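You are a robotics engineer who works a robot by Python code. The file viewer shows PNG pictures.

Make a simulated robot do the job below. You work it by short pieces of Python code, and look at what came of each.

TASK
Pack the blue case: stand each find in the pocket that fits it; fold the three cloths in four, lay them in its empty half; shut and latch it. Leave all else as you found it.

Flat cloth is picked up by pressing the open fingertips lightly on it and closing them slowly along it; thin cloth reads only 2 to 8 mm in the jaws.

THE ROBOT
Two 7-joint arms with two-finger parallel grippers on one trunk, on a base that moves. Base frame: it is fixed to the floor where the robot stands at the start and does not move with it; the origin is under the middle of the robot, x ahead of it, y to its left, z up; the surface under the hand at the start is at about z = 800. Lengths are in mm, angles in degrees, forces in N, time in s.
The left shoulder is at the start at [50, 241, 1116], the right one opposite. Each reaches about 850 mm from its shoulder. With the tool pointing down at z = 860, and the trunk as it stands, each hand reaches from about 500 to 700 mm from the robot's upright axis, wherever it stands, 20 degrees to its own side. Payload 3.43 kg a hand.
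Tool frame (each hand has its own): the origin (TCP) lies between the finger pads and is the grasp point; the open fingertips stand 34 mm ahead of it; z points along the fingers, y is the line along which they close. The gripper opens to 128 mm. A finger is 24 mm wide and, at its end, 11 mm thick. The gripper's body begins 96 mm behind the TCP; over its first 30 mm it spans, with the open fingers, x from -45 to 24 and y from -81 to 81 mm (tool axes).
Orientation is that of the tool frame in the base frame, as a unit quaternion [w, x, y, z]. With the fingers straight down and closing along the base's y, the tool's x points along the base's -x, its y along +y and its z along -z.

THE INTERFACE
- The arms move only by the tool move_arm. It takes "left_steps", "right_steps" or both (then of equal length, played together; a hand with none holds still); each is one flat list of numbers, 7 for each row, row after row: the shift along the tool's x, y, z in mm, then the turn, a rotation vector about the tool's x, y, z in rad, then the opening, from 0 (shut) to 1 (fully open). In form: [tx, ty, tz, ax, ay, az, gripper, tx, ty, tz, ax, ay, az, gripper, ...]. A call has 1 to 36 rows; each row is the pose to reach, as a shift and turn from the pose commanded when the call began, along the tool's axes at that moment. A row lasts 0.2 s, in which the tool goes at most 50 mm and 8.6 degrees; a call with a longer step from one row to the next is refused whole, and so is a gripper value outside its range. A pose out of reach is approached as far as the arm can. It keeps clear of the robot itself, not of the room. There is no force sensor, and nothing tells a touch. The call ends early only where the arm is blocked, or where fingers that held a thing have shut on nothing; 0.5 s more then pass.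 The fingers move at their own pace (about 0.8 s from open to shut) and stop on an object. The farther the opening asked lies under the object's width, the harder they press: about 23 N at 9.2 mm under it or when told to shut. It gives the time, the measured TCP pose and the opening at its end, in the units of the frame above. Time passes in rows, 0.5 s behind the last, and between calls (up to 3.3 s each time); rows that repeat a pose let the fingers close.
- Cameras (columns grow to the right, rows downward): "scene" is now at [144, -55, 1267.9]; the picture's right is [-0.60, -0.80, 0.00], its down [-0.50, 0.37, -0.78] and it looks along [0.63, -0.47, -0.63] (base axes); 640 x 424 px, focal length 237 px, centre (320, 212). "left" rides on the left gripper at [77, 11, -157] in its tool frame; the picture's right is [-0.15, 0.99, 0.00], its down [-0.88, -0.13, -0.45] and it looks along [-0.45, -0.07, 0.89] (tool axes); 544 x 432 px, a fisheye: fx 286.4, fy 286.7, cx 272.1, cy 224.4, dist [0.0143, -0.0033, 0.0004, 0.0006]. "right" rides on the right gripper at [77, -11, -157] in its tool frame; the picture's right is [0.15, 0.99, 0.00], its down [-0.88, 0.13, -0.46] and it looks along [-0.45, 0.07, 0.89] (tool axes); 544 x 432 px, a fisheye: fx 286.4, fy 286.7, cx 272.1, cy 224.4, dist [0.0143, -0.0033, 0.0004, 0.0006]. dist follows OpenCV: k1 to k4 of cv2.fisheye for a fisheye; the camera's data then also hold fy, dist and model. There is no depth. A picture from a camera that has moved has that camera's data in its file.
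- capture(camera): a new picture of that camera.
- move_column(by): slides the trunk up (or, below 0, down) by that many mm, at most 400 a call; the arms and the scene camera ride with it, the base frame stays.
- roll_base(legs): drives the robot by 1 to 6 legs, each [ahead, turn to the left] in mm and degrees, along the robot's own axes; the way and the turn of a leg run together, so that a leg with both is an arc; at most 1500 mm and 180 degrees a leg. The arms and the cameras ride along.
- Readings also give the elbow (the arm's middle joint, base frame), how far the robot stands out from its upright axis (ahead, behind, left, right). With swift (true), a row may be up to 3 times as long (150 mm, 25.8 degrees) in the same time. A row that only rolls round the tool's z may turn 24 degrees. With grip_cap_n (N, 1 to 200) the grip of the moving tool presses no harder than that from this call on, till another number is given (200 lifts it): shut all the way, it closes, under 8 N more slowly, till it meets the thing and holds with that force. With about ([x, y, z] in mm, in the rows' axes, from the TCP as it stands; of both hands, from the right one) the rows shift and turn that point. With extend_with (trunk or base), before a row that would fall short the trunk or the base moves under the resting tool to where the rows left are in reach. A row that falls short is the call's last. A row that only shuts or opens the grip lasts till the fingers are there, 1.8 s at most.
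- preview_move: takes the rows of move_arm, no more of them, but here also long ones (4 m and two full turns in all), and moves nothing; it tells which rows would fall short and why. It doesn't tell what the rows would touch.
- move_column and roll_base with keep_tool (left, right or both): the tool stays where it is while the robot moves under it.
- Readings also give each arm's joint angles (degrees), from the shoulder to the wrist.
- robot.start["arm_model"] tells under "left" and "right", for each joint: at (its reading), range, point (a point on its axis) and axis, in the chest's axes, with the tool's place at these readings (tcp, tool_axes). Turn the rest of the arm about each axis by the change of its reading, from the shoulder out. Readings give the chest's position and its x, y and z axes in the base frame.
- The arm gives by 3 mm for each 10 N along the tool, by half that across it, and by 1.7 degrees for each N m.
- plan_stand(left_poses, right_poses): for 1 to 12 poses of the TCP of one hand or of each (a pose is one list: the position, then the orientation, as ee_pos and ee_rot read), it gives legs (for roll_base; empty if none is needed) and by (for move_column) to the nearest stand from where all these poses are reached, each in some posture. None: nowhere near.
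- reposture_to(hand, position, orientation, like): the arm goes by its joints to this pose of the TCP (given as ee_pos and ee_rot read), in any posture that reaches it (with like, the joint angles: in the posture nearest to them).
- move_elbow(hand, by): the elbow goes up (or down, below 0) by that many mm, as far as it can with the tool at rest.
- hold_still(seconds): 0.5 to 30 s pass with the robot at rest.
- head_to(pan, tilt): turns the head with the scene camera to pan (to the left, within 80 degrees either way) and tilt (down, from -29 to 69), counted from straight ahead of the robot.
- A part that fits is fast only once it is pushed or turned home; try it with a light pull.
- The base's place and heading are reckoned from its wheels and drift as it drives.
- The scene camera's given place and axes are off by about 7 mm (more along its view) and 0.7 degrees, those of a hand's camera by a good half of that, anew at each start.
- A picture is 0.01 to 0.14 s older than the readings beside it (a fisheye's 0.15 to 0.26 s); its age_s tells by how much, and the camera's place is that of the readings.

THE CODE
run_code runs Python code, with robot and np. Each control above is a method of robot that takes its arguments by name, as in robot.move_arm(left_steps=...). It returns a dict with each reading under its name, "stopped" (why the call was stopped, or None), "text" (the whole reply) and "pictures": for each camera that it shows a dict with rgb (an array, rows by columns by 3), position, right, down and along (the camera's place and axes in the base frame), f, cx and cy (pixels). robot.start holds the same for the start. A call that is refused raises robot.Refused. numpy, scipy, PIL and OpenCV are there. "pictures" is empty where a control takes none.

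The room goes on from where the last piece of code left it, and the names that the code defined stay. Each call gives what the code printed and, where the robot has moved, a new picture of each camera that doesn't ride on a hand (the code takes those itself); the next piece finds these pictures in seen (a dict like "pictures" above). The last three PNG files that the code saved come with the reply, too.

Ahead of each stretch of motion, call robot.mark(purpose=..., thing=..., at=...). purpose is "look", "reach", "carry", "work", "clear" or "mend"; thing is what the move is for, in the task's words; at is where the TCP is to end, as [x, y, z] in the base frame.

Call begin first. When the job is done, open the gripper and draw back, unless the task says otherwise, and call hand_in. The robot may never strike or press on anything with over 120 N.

Request:
begin()

```text
The code runs in /workdir/runs/start0.
t: 0.0
left_ee_pos: [440.1, -28.9, 1004.8]
left_ee_rot: [0.001, -0.001, 1.0, 0.0]
left_width: 128.0
left_joint angles: [103.5, 6.0, -84.4, 80.8, 102.2, -98.9, 76.5]
left_elbow: [351.0, 254.0, 1190.0]
right_ee_pos: [304.5, -317.4, 984.9]
right_ee_rot: [0.0, 0.001, 1.0, 0.0]
right_width: 128.0
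right_joint angles: [-5.3, 116.3, 18.4, 131.8, -62.4, 81.4, -134.7]
right_elbow: [82.0, -516.0, 1257.0]
trunk travel left (down, up): [-287.0, 114.0]
robot x, y, heading: [2.2, 2.8, 0.0]
stands out: [480.0, 280.0, 310.0, 590.0]
chest position: [-0.0, -0.0, 1116.0]
chest axes: [[1.0, 0.0, 0.0], [0.0, 1.0, 0.0], [0.0, 0.0, 1.0]]
head pan, tilt: [-36.6, 38.7]
at 0 s; pictures: scene
```

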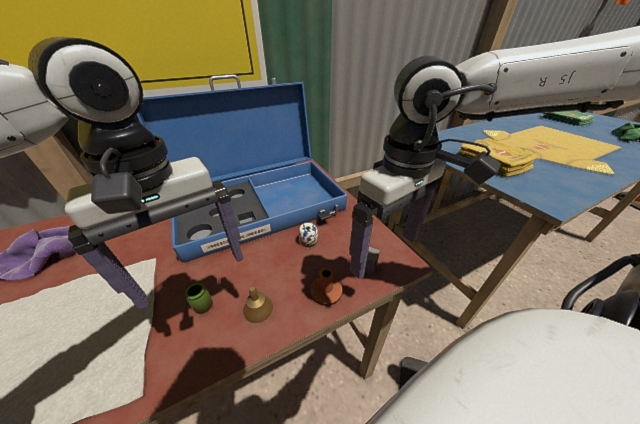

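```python
from PIL import Image
import cv2, json
print(robot.start.keys())
for k,v in robot.start.items():
    if k not in('pictures','text'): print(k,v)
def save(p,name,scale=2):
    im=Image.fromarray(p['rgb']); im=im.resize((int(im.width*scale),int(im.height*scale)),Image.LANCZOS); im.save(name)
P={}
for c in ['scene','left','right']:
    r=robot.capture(camera=c); P[c]=r['pictures'][c]
    print({k:v for k,v in P[c].items() if k!='rgb'})
    save(P[c],c+'0.png',2.5 if c=='scene' else 2)
```

```text
dict_keys(['stopped', 'text', 't', 'left_ee_pos', 'left_ee_rot', 'left_width', 'left_joint angles', 'left_elbow', 'right_ee_pos', 'right_ee_rot', 'right_width', 'right_joint angles', 'right_elbow', 'trunk travel left (down, up)', 'robot x, y, heading', 'stands out', 'chest position', 'chest axes', 'head pan, tilt', 'pictures', 'arm_model'])
stopped None
t 0.0
left_ee_pos [440.1, -28.9, 1004.8]
left_ee_rot [0.001, -0.001, 1.0, 0.0]
left_width 128.0
left_joint angles [103.5, 6.0, -84.4, 80.8, 102.2, -98.9, 76.5]
left_elbow [351.0, 254.0, 1190.0]
right_ee_pos [304.5, -317.4, 984.9]
right_ee_rot [0.0, 0.001, 1.0, 0.0]
right_width 128.0
right_joint angles [-5.3, 116.3, 18.4, 131.8, -62.4, 81.4, -134.7]
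right_elbow [82.0, -516.0, 1257.0]
trunk travel left (down, up) [-287.0, 114.0]
robot x, y, heading [2.2, 2.8, 0.0]
stands out [480.0, 280.0, 310.0, 590.0]
chest position [-0.0, -0.0, 1116.0]
chest axes [[1.0, 0.0, 0.0], [0.0, 1.0, 0.0], [0.0, 0.0, 1.0]]
head pan, tilt [-36.6, 38.7]
arm_model {'left': {'at': [103.48, 6.01, -84.41, 80.81, 102.2, -98.92, 76.48], 'range': [[-66.0, 170.0], [-23.0, 147.0], [-147.0, 147.0], [2.0, 144.0], [-164.0, 164.0], [-115.0, 115.0], [-172.0, 172.0]], 'point': [[50.0, 176.8, 0.0], [50.0, 241.2, 0.0], [139.9, 250.9, 21.6], [351.4, 253.8, 74.2], [392.5, 166.9, 93.3], [439.9, -29.0, 124.8], [439.9, -29.0, 69.8]], 'axis': [[0.0, -1.0, 0.0], [-0.233, 0.0, 0.9725], [-0.9671, -0.1047, -0.2318], [0.2419, -0.097, -0.9655], [-0.2321, 0.9603, -0.1546], [-0.972, -0.2351, -0.001], [-0.0009, -0.0007, 1.0]], 'slides': [False, False, False, False, False, False, False], 'tcp': [440.1, -28.9, -111.2], 'tool_axes': [[-1.0, -0.0013, -0.0009], [-0.0013, 1.0, 0.0007], [0.0009, 0.0007, -1.0]]}, 'right': {'at': [-5.3, 116.27, 18.37, 131.82, -62.44, 81.44, -134.68], 'range': [[-66.0, 170.0], [-23.0, 147.0], [-147.0, 147.0], [2.0, 144.0], [-164.0, 164.0], [-115.0, 115.0], [-172.0, 172.0]], 'point': [[50.0, -176.7, 0.0], [50.0, -241.1, 0.0], [53.8, -324.5, 41.0], [82.1, -516.3, 140.5], [162.5, -460.5, 135.3], [304.6, -317.3, 104.8], [304.6, -317.3, 49.8]], 'axis': [[0.0, -1.0, 0.0], [-0.9957, 0.0, 0.0923], [0.0409, -0.8967, 0.4408], [-0.2353, 0.4201, 0.8764], [0.6964, 0.7019, -0.1495], [-0.7099, 0.7043, -0.0004], [-0.0002, -0.0007, -1.0]], 'slides': [False, False, False, False, False, False, False], 'tcp': [304.5, -317.4, -131.2], 'tool_axes': [[-1.0, 0.0016, 0.0002], [0.0016, 1.0, -0.0007], [-0.0002, -0.0007, -1.0]]}}
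{'position': array([ 144. ,  -55. , 1267.9]), 'right': array([-0.5966, -0.8026,  0.    ]), 'down': array([-0.5019,  0.373 , -0.7804]), 'along': array([ 0.6263, -0.4655, -0.6253]), 'f': 236.6, 'cx': 320.0, 'cy': 212.0, 'age_s': 0.028}
{'position': array([ 362.1,  -17.1, 1161.6]), 'right': array([0.1454, 0.9894, 0.002 ]), 'down': array([ 0.8796, -0.1302,  0.4575]), 'along': array([ 0.4529, -0.0648, -0.8892]), 'f': 286.4, 'cx': 272.1, 'cy': 224.4, 'fy': 286.7, 'dist': array([ 0.0143, -0.0033,  0.0004,  0.0006]), 'model': 'fisheye', 'age_s': 0.2}
{'position': array([ 227. , -328.3, 1142.4]), 'right': array([-1.448e-01,  9.895e-01,  2.000e-04]), 'down': array([0.8802, 0.1287, 0.4566]), 'along': array([ 0.4518,  0.0663, -0.8897]), 'f': 286.4, 'cx': 272.1, 'cy': 224.4, 'fy': 286.7, 'dist': array([ 0.0143, -0.0033,  0.0004,  0.0006]), 'model': 'fisheye', 'age_s': 0.188}
at 0 s; pictures: scene0.png, left0.png, right0.png
```

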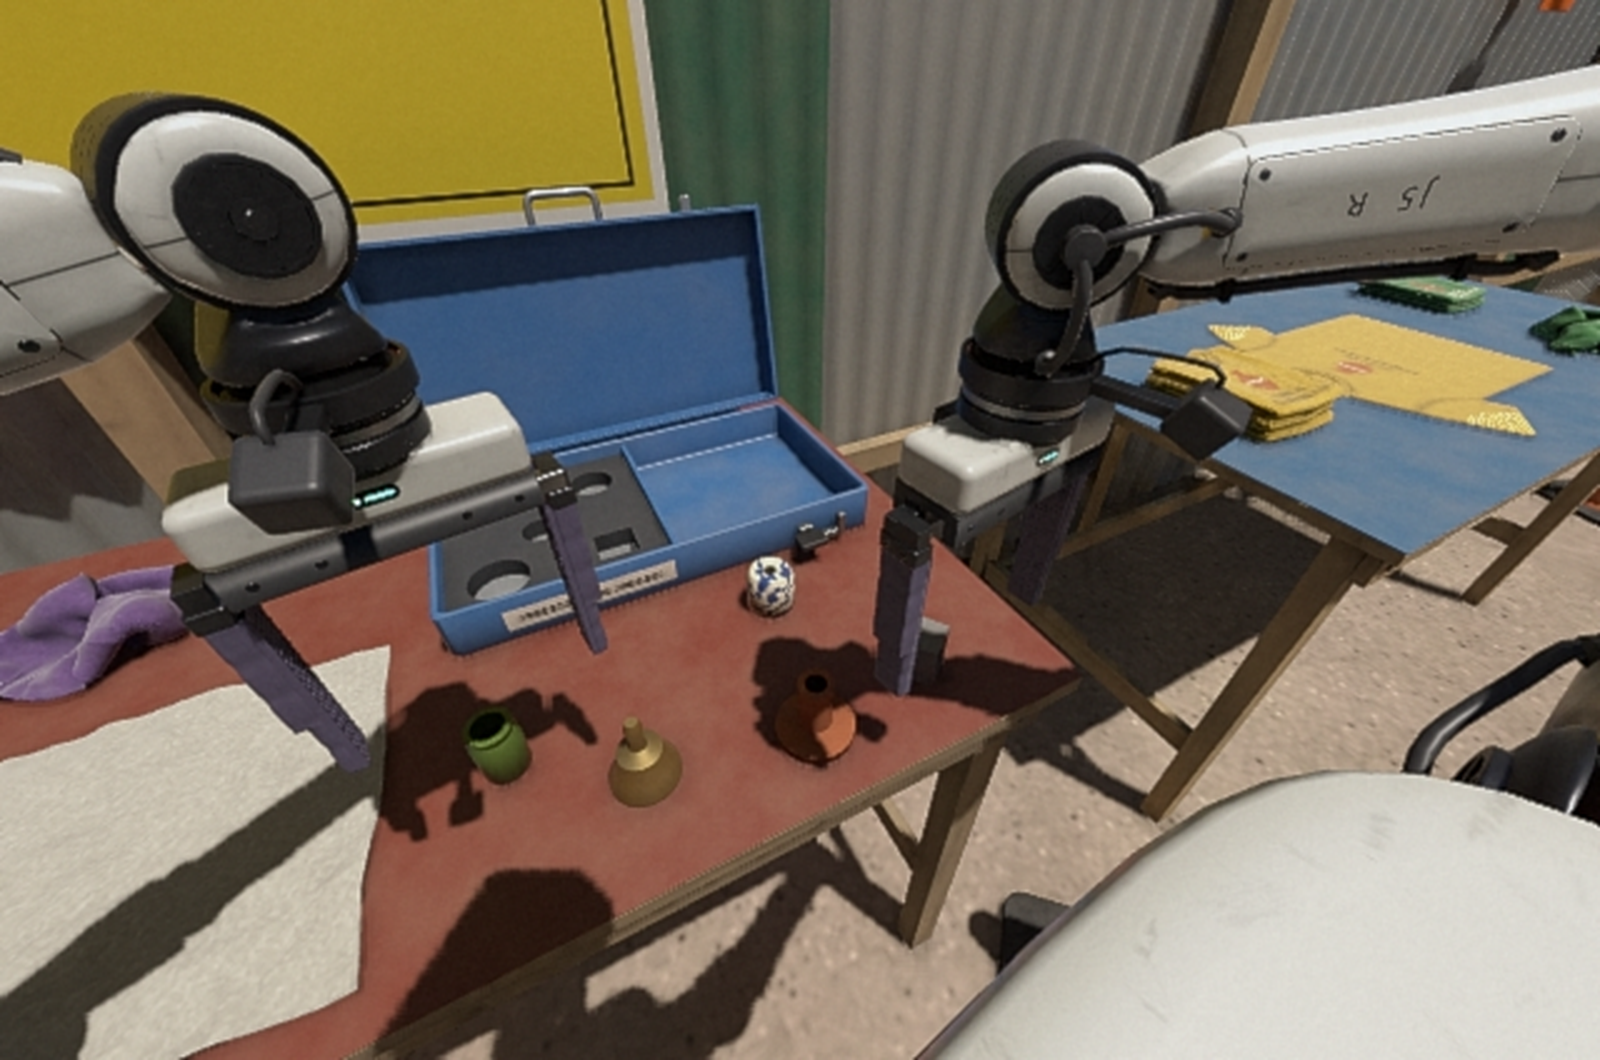

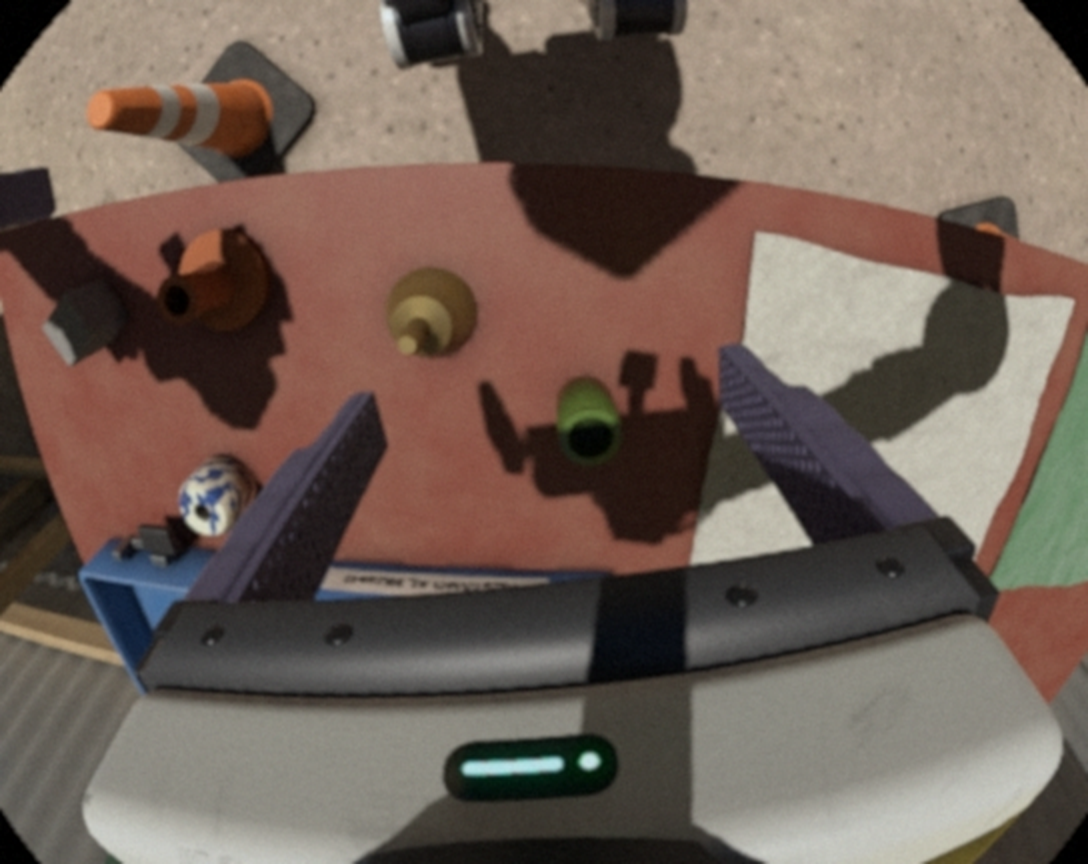

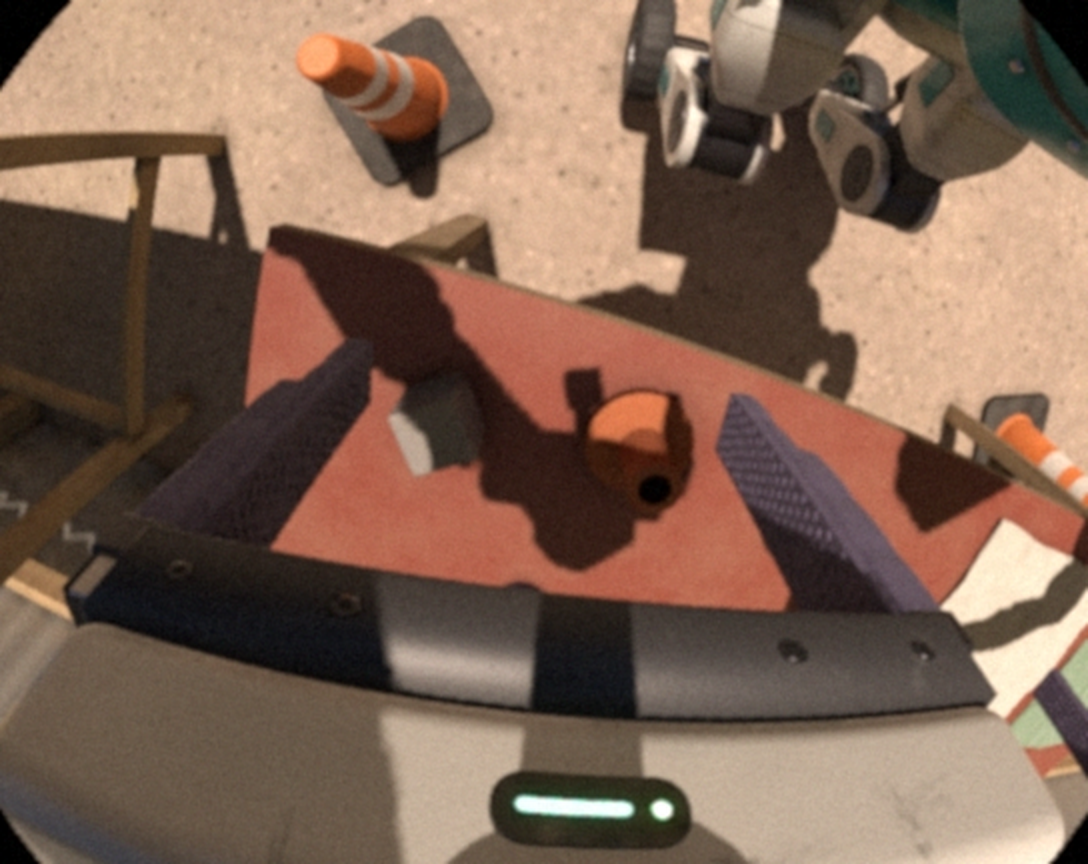

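```python
from scipy.spatial.transform import Rotation as Rot
def ray(p,u,v):
    if p.get('model')=='fisheye':
        K=np.array([[p['f'],0,p['cx']],[0,p['fy'],p['cy']],[0,0,1.]])
        xd=(u-p['cx'])/p['f']; yd=(v-p['cy'])/p['fy']; td=np.hypot(xd,yd); t=td; k=p['dist']
        for _ in range(20): t=td/(1+k[0]*t**2+k[1]*t**4+k[2]*t**6+k[3]*t**8)
        s=np.sin(t)/max(td,1e-9); d=np.array([xd*s,yd*s,np.cos(t)])
    else:
        d=np.array([(u-p['cx'])/p['f'],(v-p['cy'])/p['f'],1.]); d/=np.linalg.norm(d)
    return d[0]*np.array(p['right'])+d[1]*np.array(p['down'])+d[2]*np.array(p['along'])
def onz(p,u,v,z=800):
    d=ray(p,u,v); o=np.array(p['position']); return o+d*(z-o[2])/d[2]
def proj(p,X):
    X=np.asarray(X,float); d=X-np.array(p['position'])
    x=d@np.array(p['right']); y=d@np.array(p['down']); z=d@np.array(p['along'])
    if p.get('model')=='fisheye':
        r=np.hypot(x,y); t=np.arctan2(r,z); k=p['dist']; td=t*(1+k[0]*t**2+k[1]*t**4+k[2]*t**6+k[3]*t**8)
        s=td/np.maximum(r,1e-9); return np.stack([p['cx']+p['f']*x*s,p['cy']+p['fy']*y*s],-1)
    return np.stack([p['cx']+p['f']*x/z,p['cy']+p['f']*y/z],-1)
def tri(obs):
    A=np.zeros((3,3));b=np.zeros(3);L=[]
    for p,u,v in obs:
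        d=ray(p,u,v);o=np.array(p['position']);M=np.eye(3)-np.outer(d,d);A+=M;b+=M@o;L.append((M,o))
    X=np.linalg.solve(A,b); return X,[round(float(np.linalg.norm(M@(X-o))),1) for M,o in L]
def crop(p,name,box,scale=6,grid=10,pts=None):
    x0,y0,x1,y1=box
    im=cv2.resize(p['rgb'][y0:y1,x0:x1],None,fx=scale,fy=scale,interpolation=cv2.INTER_CUBIC).copy()
    if grid:
        for x in range((x0//grid+1)*grid,x1,grid):
            X=int((x-x0+0.5)*scale); cv2.line(im,(X,0),(X,8),(255,255,0),1); cv2.putText(im,str(x),(X-12,20),0,0.38,(255,255,0),1)
        for y in range((y0//grid+1)*grid,y1,grid):
            Y=int((y-y0+0.5)*scale); cv2.line(im,(0,Y),(8,Y),(255,255,0),1); cv2.putText(im,str(y),(10,Y+4),0,0.38,(255,255,0),1)
    if pts is not None:
        for q in pts:
            cv2.circle(im,(int((q[0]-x0+0.5)*scale),int((q[1]-y0+0.5)*scale)),1,(255,0,255),-1)
    Image.fromarray(im).save(name)
def ortho(p,name,xr,yr,z=800,res=1.0,grid=50):
    # up = +x, left = +y
    xs=np.arange(xr[1],xr[0],-res); ys=np.arange(yr[1],yr[0],-res)
    X,Y=np.meshgrid(xs,ys,indexing='ij'); W=np.stack([X,Y,np.full_like(X,z)],-1)
    uv=proj(p,W).astype(np.float32)
    im=cv2.remap(p['rgb'],uv[...,0],uv[...,1],cv2.INTER_CUBIC).copy()
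    raw=im.copy()
    if grid:
        for x in range(int(np.ceil(xr[0]/grid))*grid,int(xr[1]),grid):
            r=int((xr[1]-x)/res); cv2.putText(im,str(x),(2,r+4),0,0.4,(255,255,0),1)
            for y in range(int(np.ceil(yr[0]/grid))*grid,int(yr[1]),grid):
                c=int((yr[1]-y)/res); cv2.drawMarker(im,(c,r),(0,255,255),cv2.MARKER_CROSS,5,1)
        for y in range(int(np.ceil(yr[0]/grid))*grid,int(yr[1]),grid):
            c=int((yr[1]-y)/res); cv2.putText(im,str(y),(c-12,12),0,0.4,(255,255,0),1)
    if name: Image.fromarray(im).save(name)
    return raw
S0=P['scene'];L0=P['left'];R0=P['right']
robot.mark(purpose='look',thing='the three cloths',at=[440,-29,1005])
r=robot.head_to(pan=35,tilt=42)
S1=robot.capture(camera='scene')['pictures']['scene']; save(S1,'s1.png',2.5)
print(r['text'])
```

```text
t: 1.8
left_ee_pos: [440.1, -28.9, 1004.8]
left_ee_rot: [0.001, -0.001, 1.0, 0.0]
left_width: 128.0
left_joint angles: [103.5, 6.0, -84.4, 80.8, 102.2, -98.9, 76.5]
left_elbow: [351.0, 254.0, 1190.0]
right_ee_pos: [304.5, -317.4, 984.9]
right_ee_rot: [0.0, 0.001, 1.0, 0.0]
right_width: 128.0
right_joint angles: [-5.3, 116.3, 18.4, 131.8, -62.4, 81.4, -134.7]
right_elbow: [82.0, -516.0, 1257.0]
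trunk travel left (down, up): [-287.0, 114.0]
robot x, y, heading: [2.2, 2.8, 0.0]
stands out: [480.0, 280.0, 310.0, 590.0]
chest position: [-0.0, -0.0, 1116.0]
chest axes: [[1.0, 0.0, 0.0], [0.0, 1.0, 0.0], [0.0, 0.0, 1.0]]
head pan, tilt: [34.9, 42.0]
at 2 s; pictures: scene, s1.png
```

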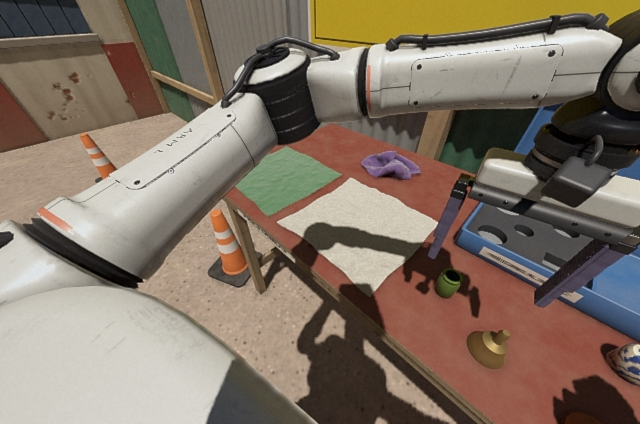

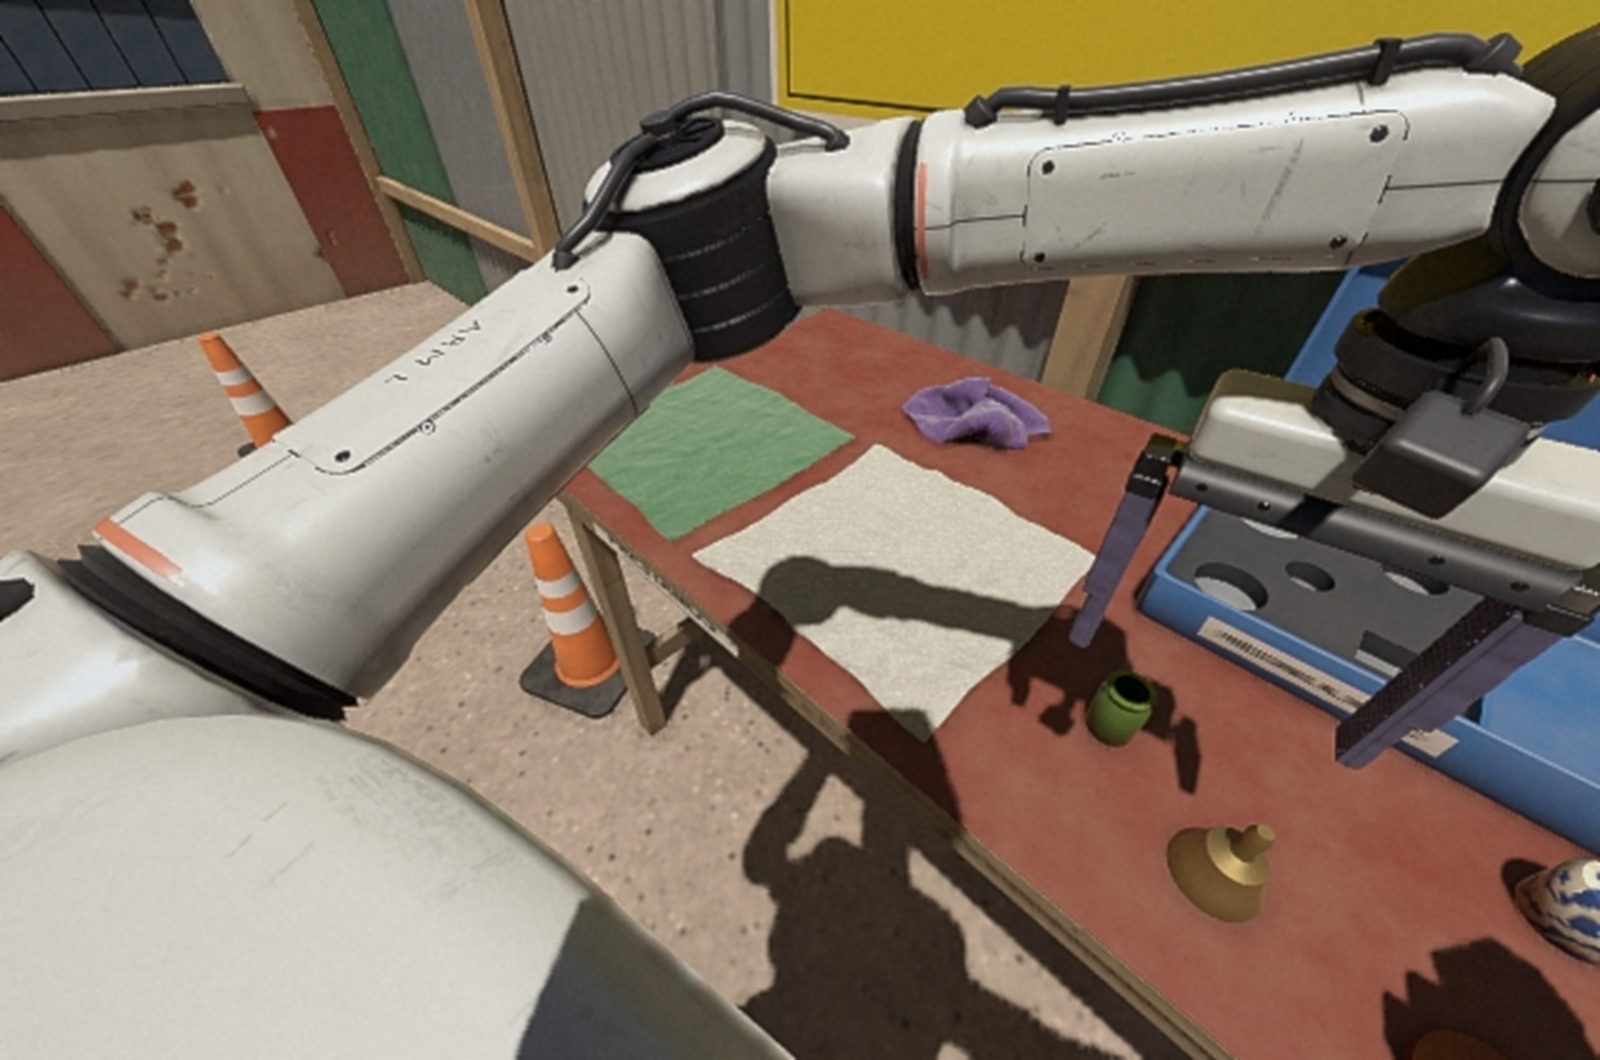

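```python
print({k:v for k,v in S1.items() if k!='rgb'})
ortho(S1,'o1.png',(150,950),(-300,1000),res=0.9)
ortho(S0,'o0.png',(150,950),(-650,400),res=0.8)
ortho(L0,'oL.png',(150,750),(-650,800),res=1.0)
```

```text
{'position': array([ 143.5,   51.3, 1262.7]), 'right': array([ 0.5719, -0.8203,  0.    ]), 'down': array([-0.5487, -0.3825, -0.7434]), 'along': array([ 0.6098,  0.4251, -0.6689]), 'f': 236.6, 'cx': 320.0, 'cy': 212.0, 'age_s': 0.019}
at 2 s; pictures: o1.png, o0.png, oL.png
```

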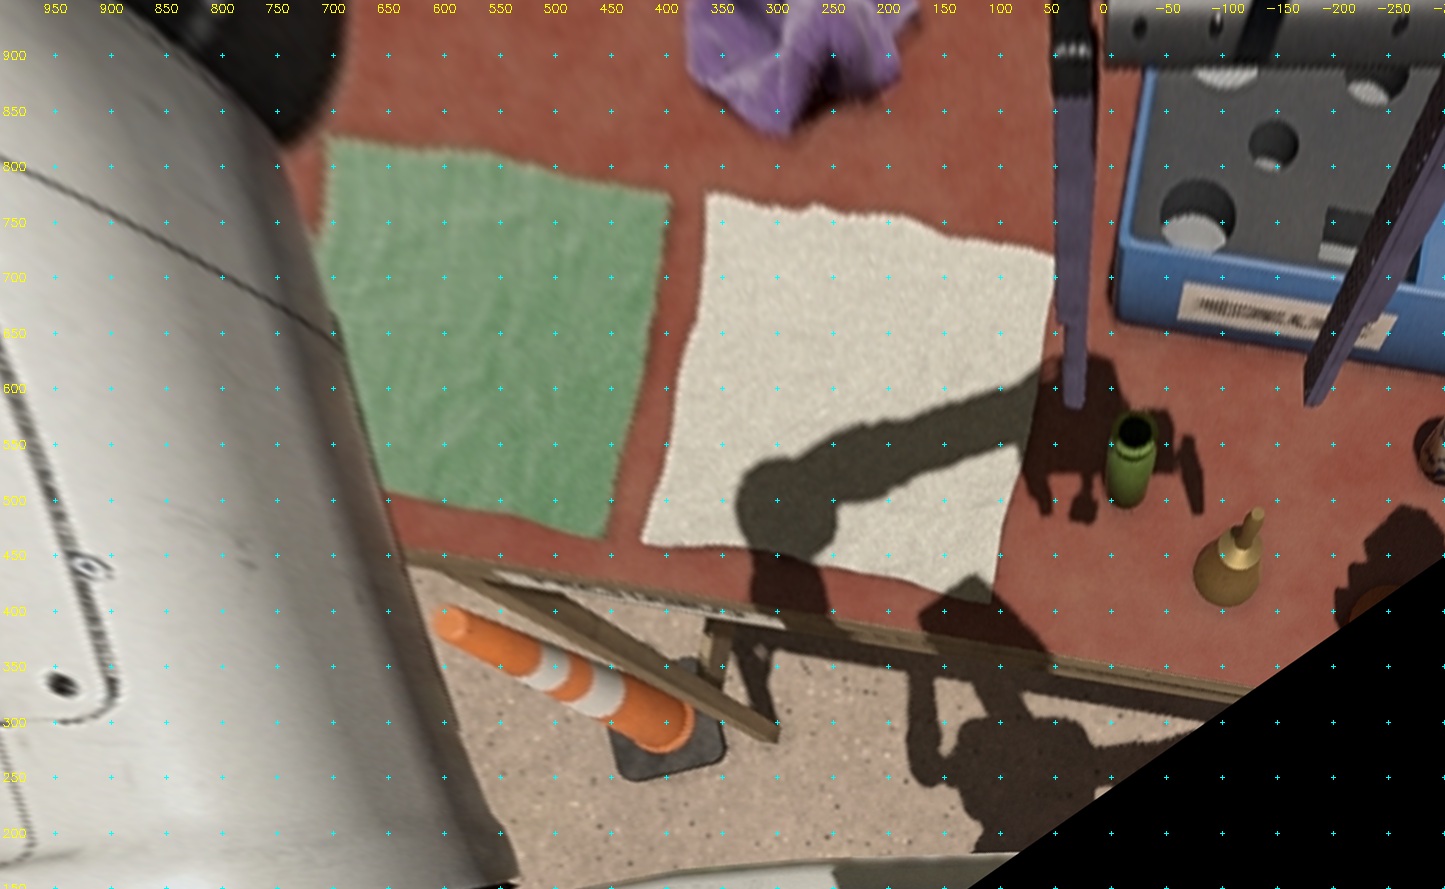

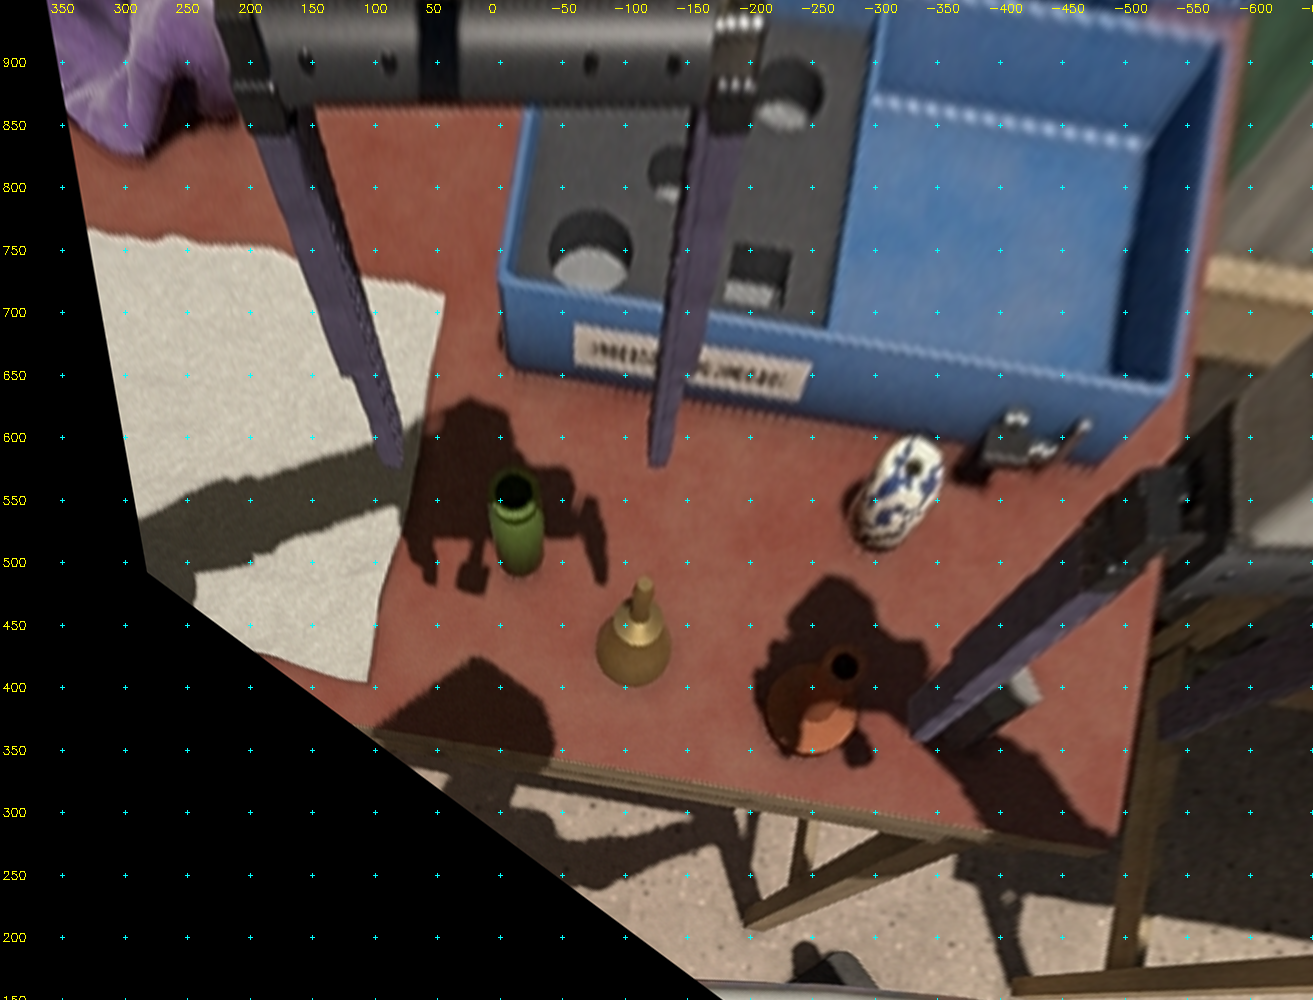

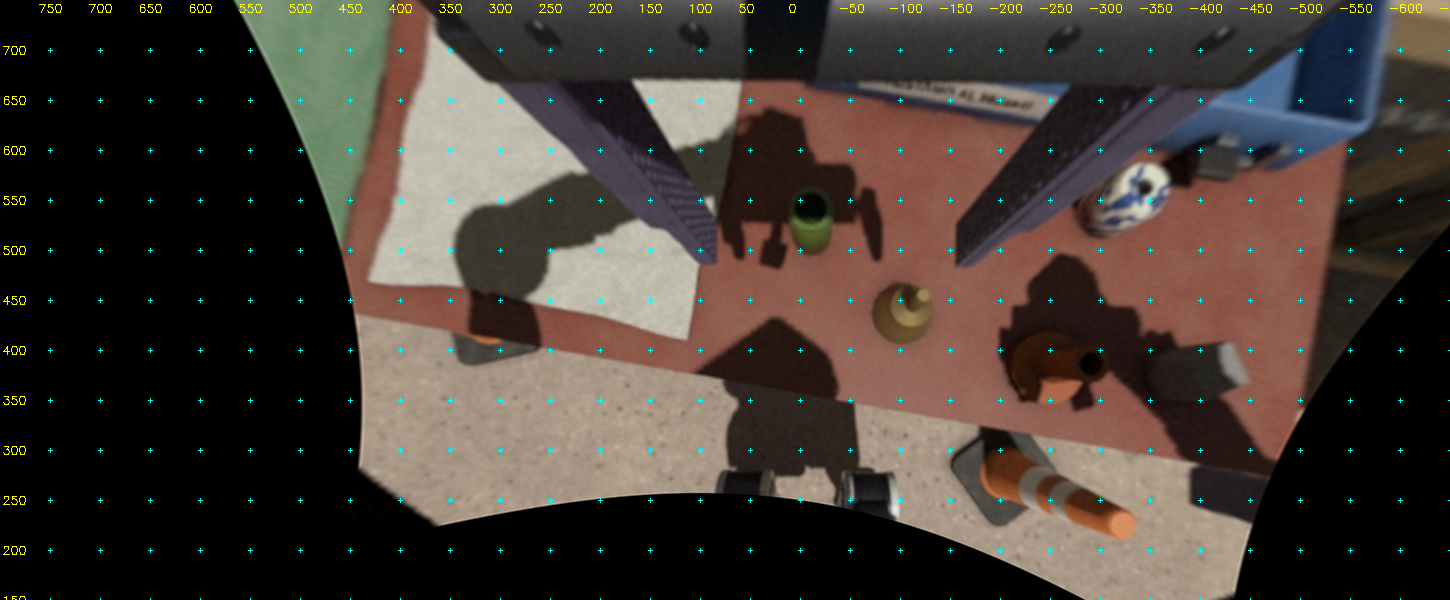

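```python
crop(S0,'c1.png',(160,60,360,270),scale=5)
crop(S0,'c2.png',(280,180,400,320),scale=8)
crop(S1,'c3.png',(440,170,640,380),scale=5)
```

```text
at 2 s; pictures: c1.png, c2.png, c3.png
```

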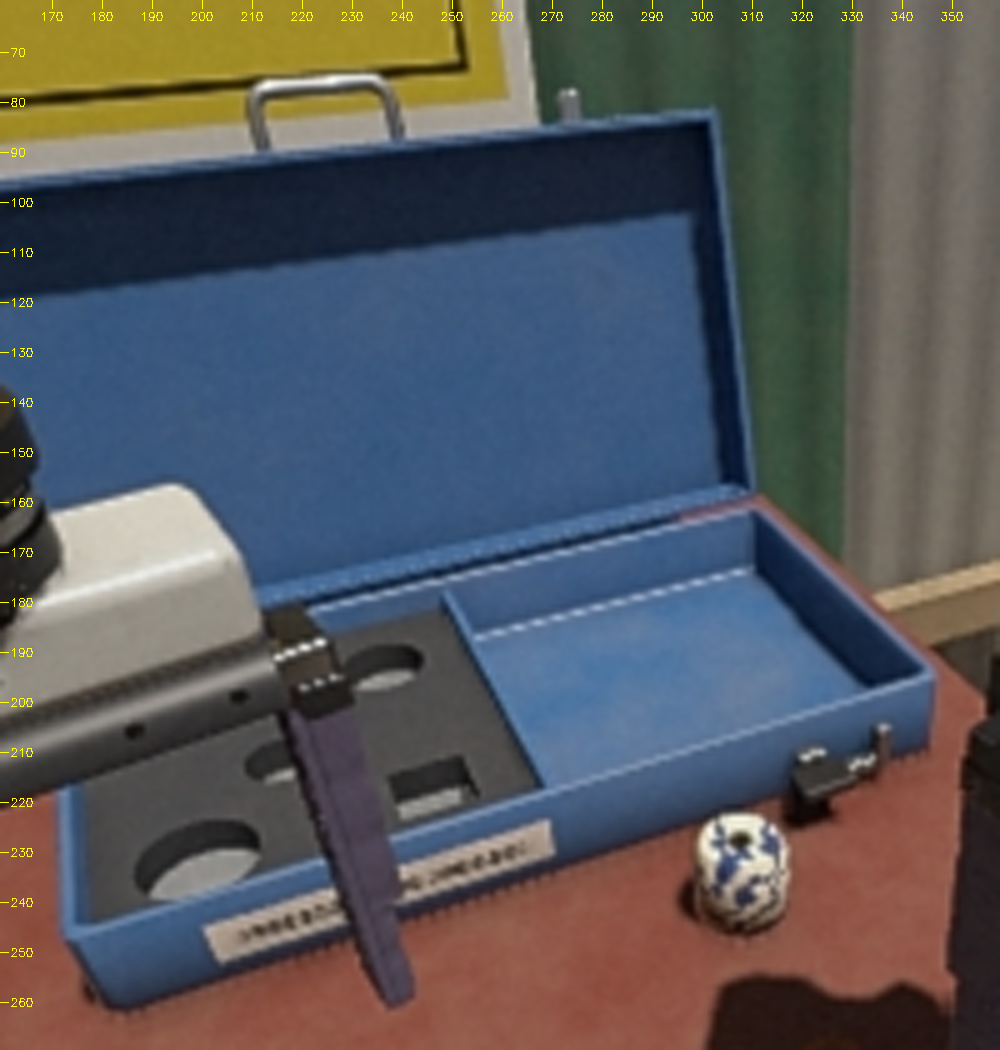

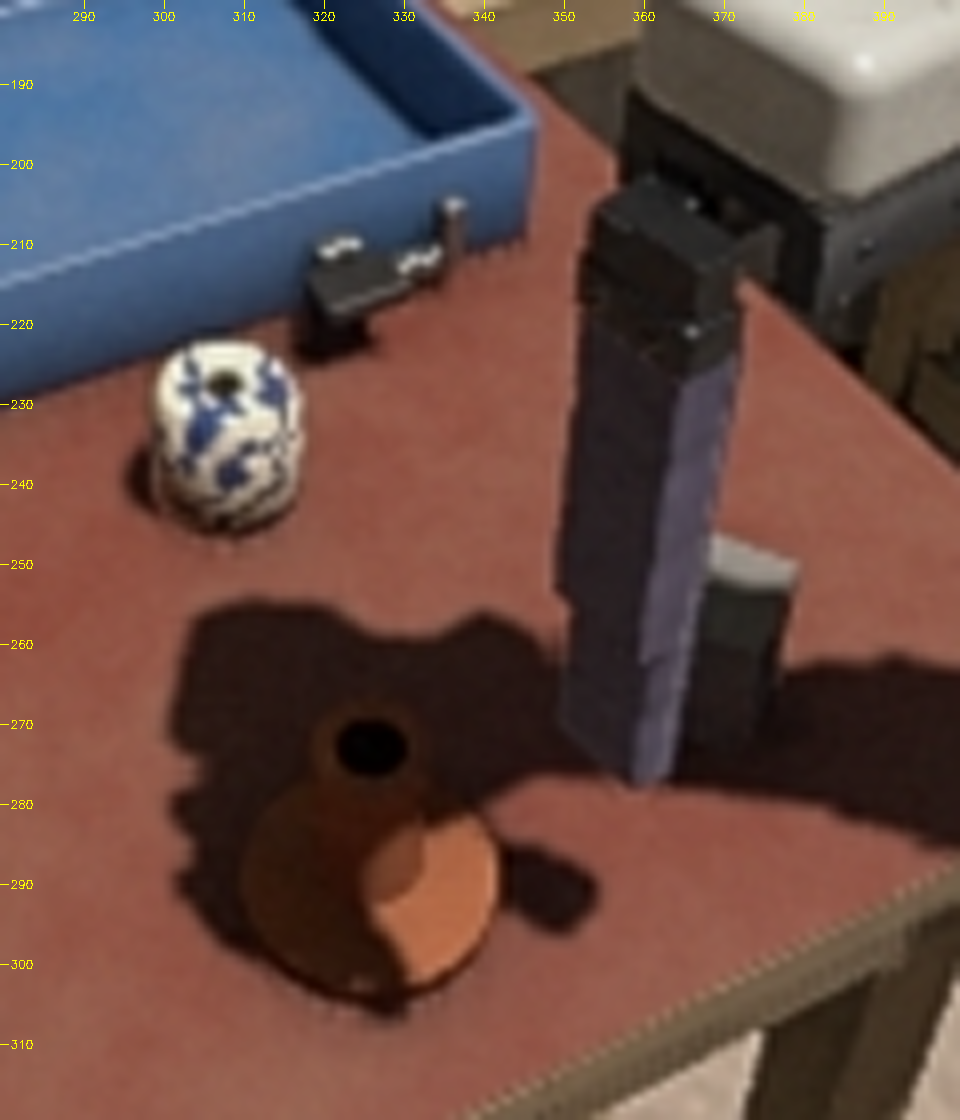

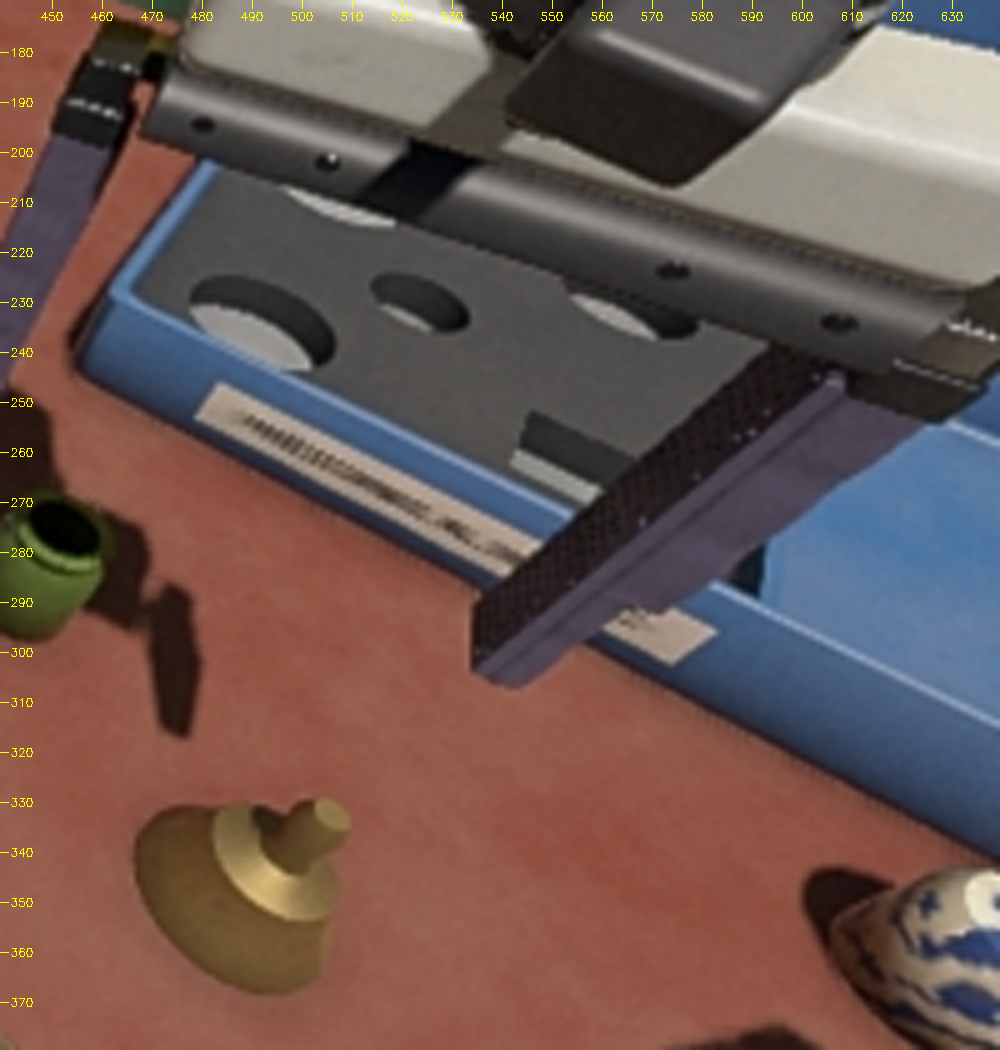

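```python
crop(L0,'c1.png',(10,90,180,310),scale=5)
crop(R0,'c2.png',(170,150,380,290),scale=6)
crop(L0,'c3.png',(170,110,350,310),scale=5)
```

```text
at 2 s; pictures: c1.png, c2.png, c3.png
```

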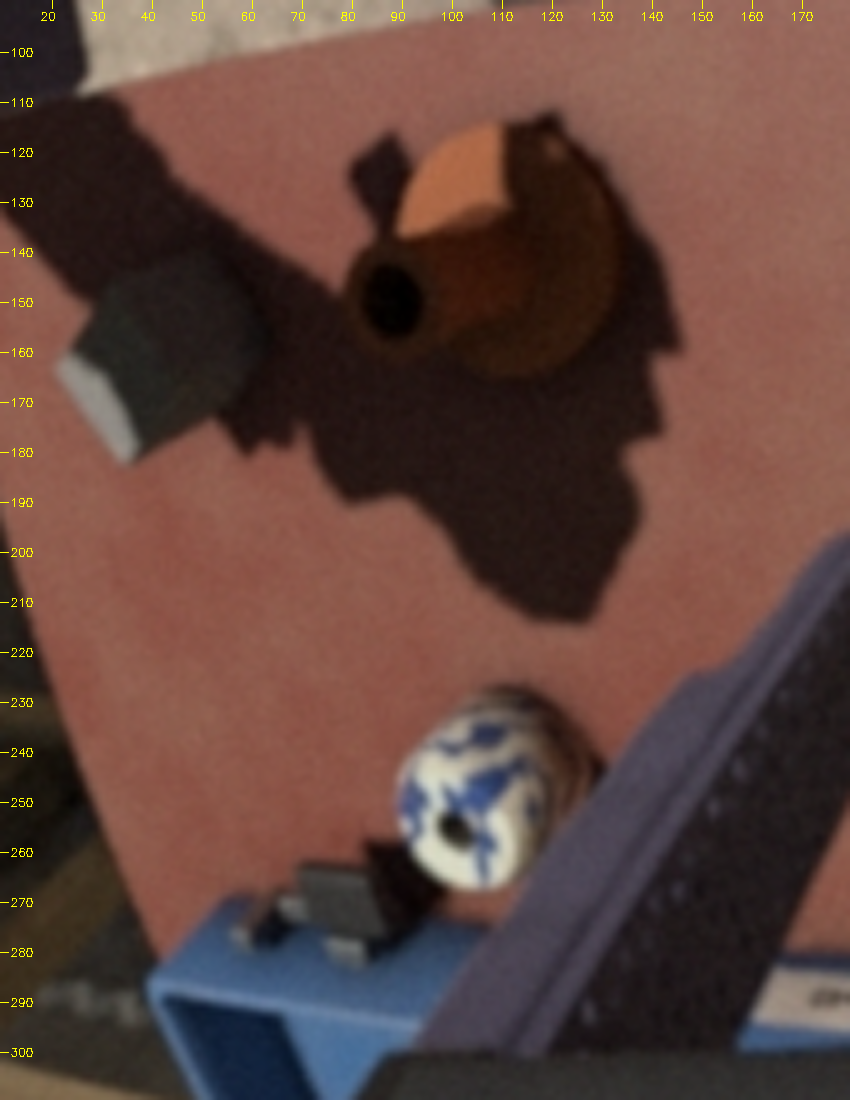

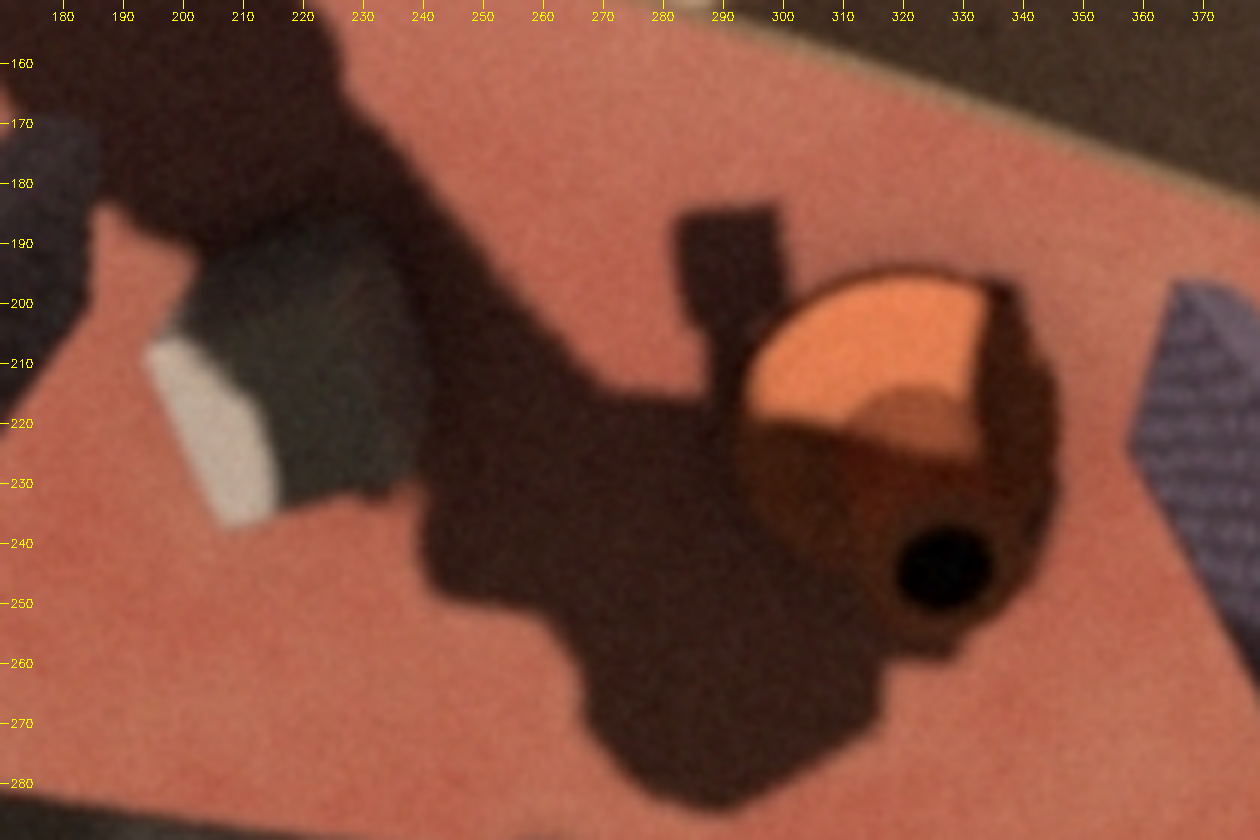

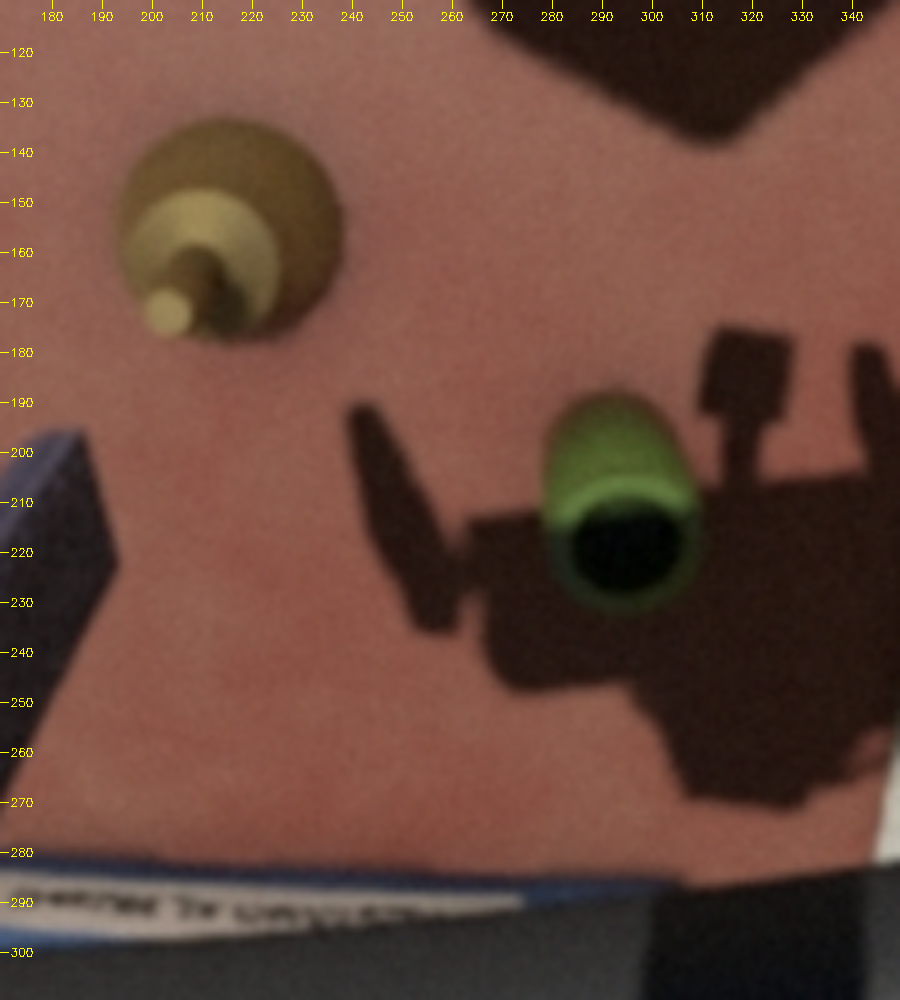

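```python
crop(R0,'c1.png',(290,0,544,150),scale=5,grid=20)
crop(L0,'c2.png',(160,0,380,110),scale=5,grid=20)
print('knee R',tri([(R0,358,78),(L0,218,14)]))
print('knee L',tri([(R0,452,98),(L0,320,5)]))
print('jar top',tri([(S0,195.5,289),(S1,452,276),(L0,295,219)]))
print('bell top',tri([(S0,252,290),(S1,504,333.5),(L0,203.3,172)]))
print('flask top',tri([(S0,326,273),(R0,327,244),(L0,88,149.7)]))
print('vase top',tri([(S0,307.6,227.4),(L0,100.5,255)]))
print('case FL top',tri([(S0,174,246),(S1,464,229)]))
print('case FR top',tri([(S0,345.5,194),(L0,40.5,287)]))
print('white corner near right',tri([(S0,143,396),(S1,370,297),(L0,378,116),(R0,501,259)]))
```

```text
knee R (array([ 154.81678579, -120.56463479,  422.82737773]), [7.4, 7.4])
knee L (array([153.42502029, 131.84666632, 449.18366009]), [14.6, 14.6])
jar top (array([523.45786548, -14.25079611, 838.66628899]), [2.6, 0.8, 3.3])
bell top (array([ 441.09220497, -106.96610089,  855.51897379]), [1.4, 1.5, 0.4])
flask top (array([ 381.43268608, -243.10871308,  864.90960516]), [3.1, 2.2, 1.6])
vase top (array([ 539.10251238, -307.36977111,  840.54617526]), [0.1, 0.1])
case FL top (array([673.71376612,  -7.28034669, 845.04126984]), [0.5, 0.5])
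case FR top (array([ 584.01373787, -480.37966595,  853.80869798]), [0.6, 0.6])
white corner near right (array([402.84425685, 107.30166242, 812.0339425 ]), [6.9, 2.3, 6.9, 4.2])
at 2 s; pictures: c1.png, c2.png
```

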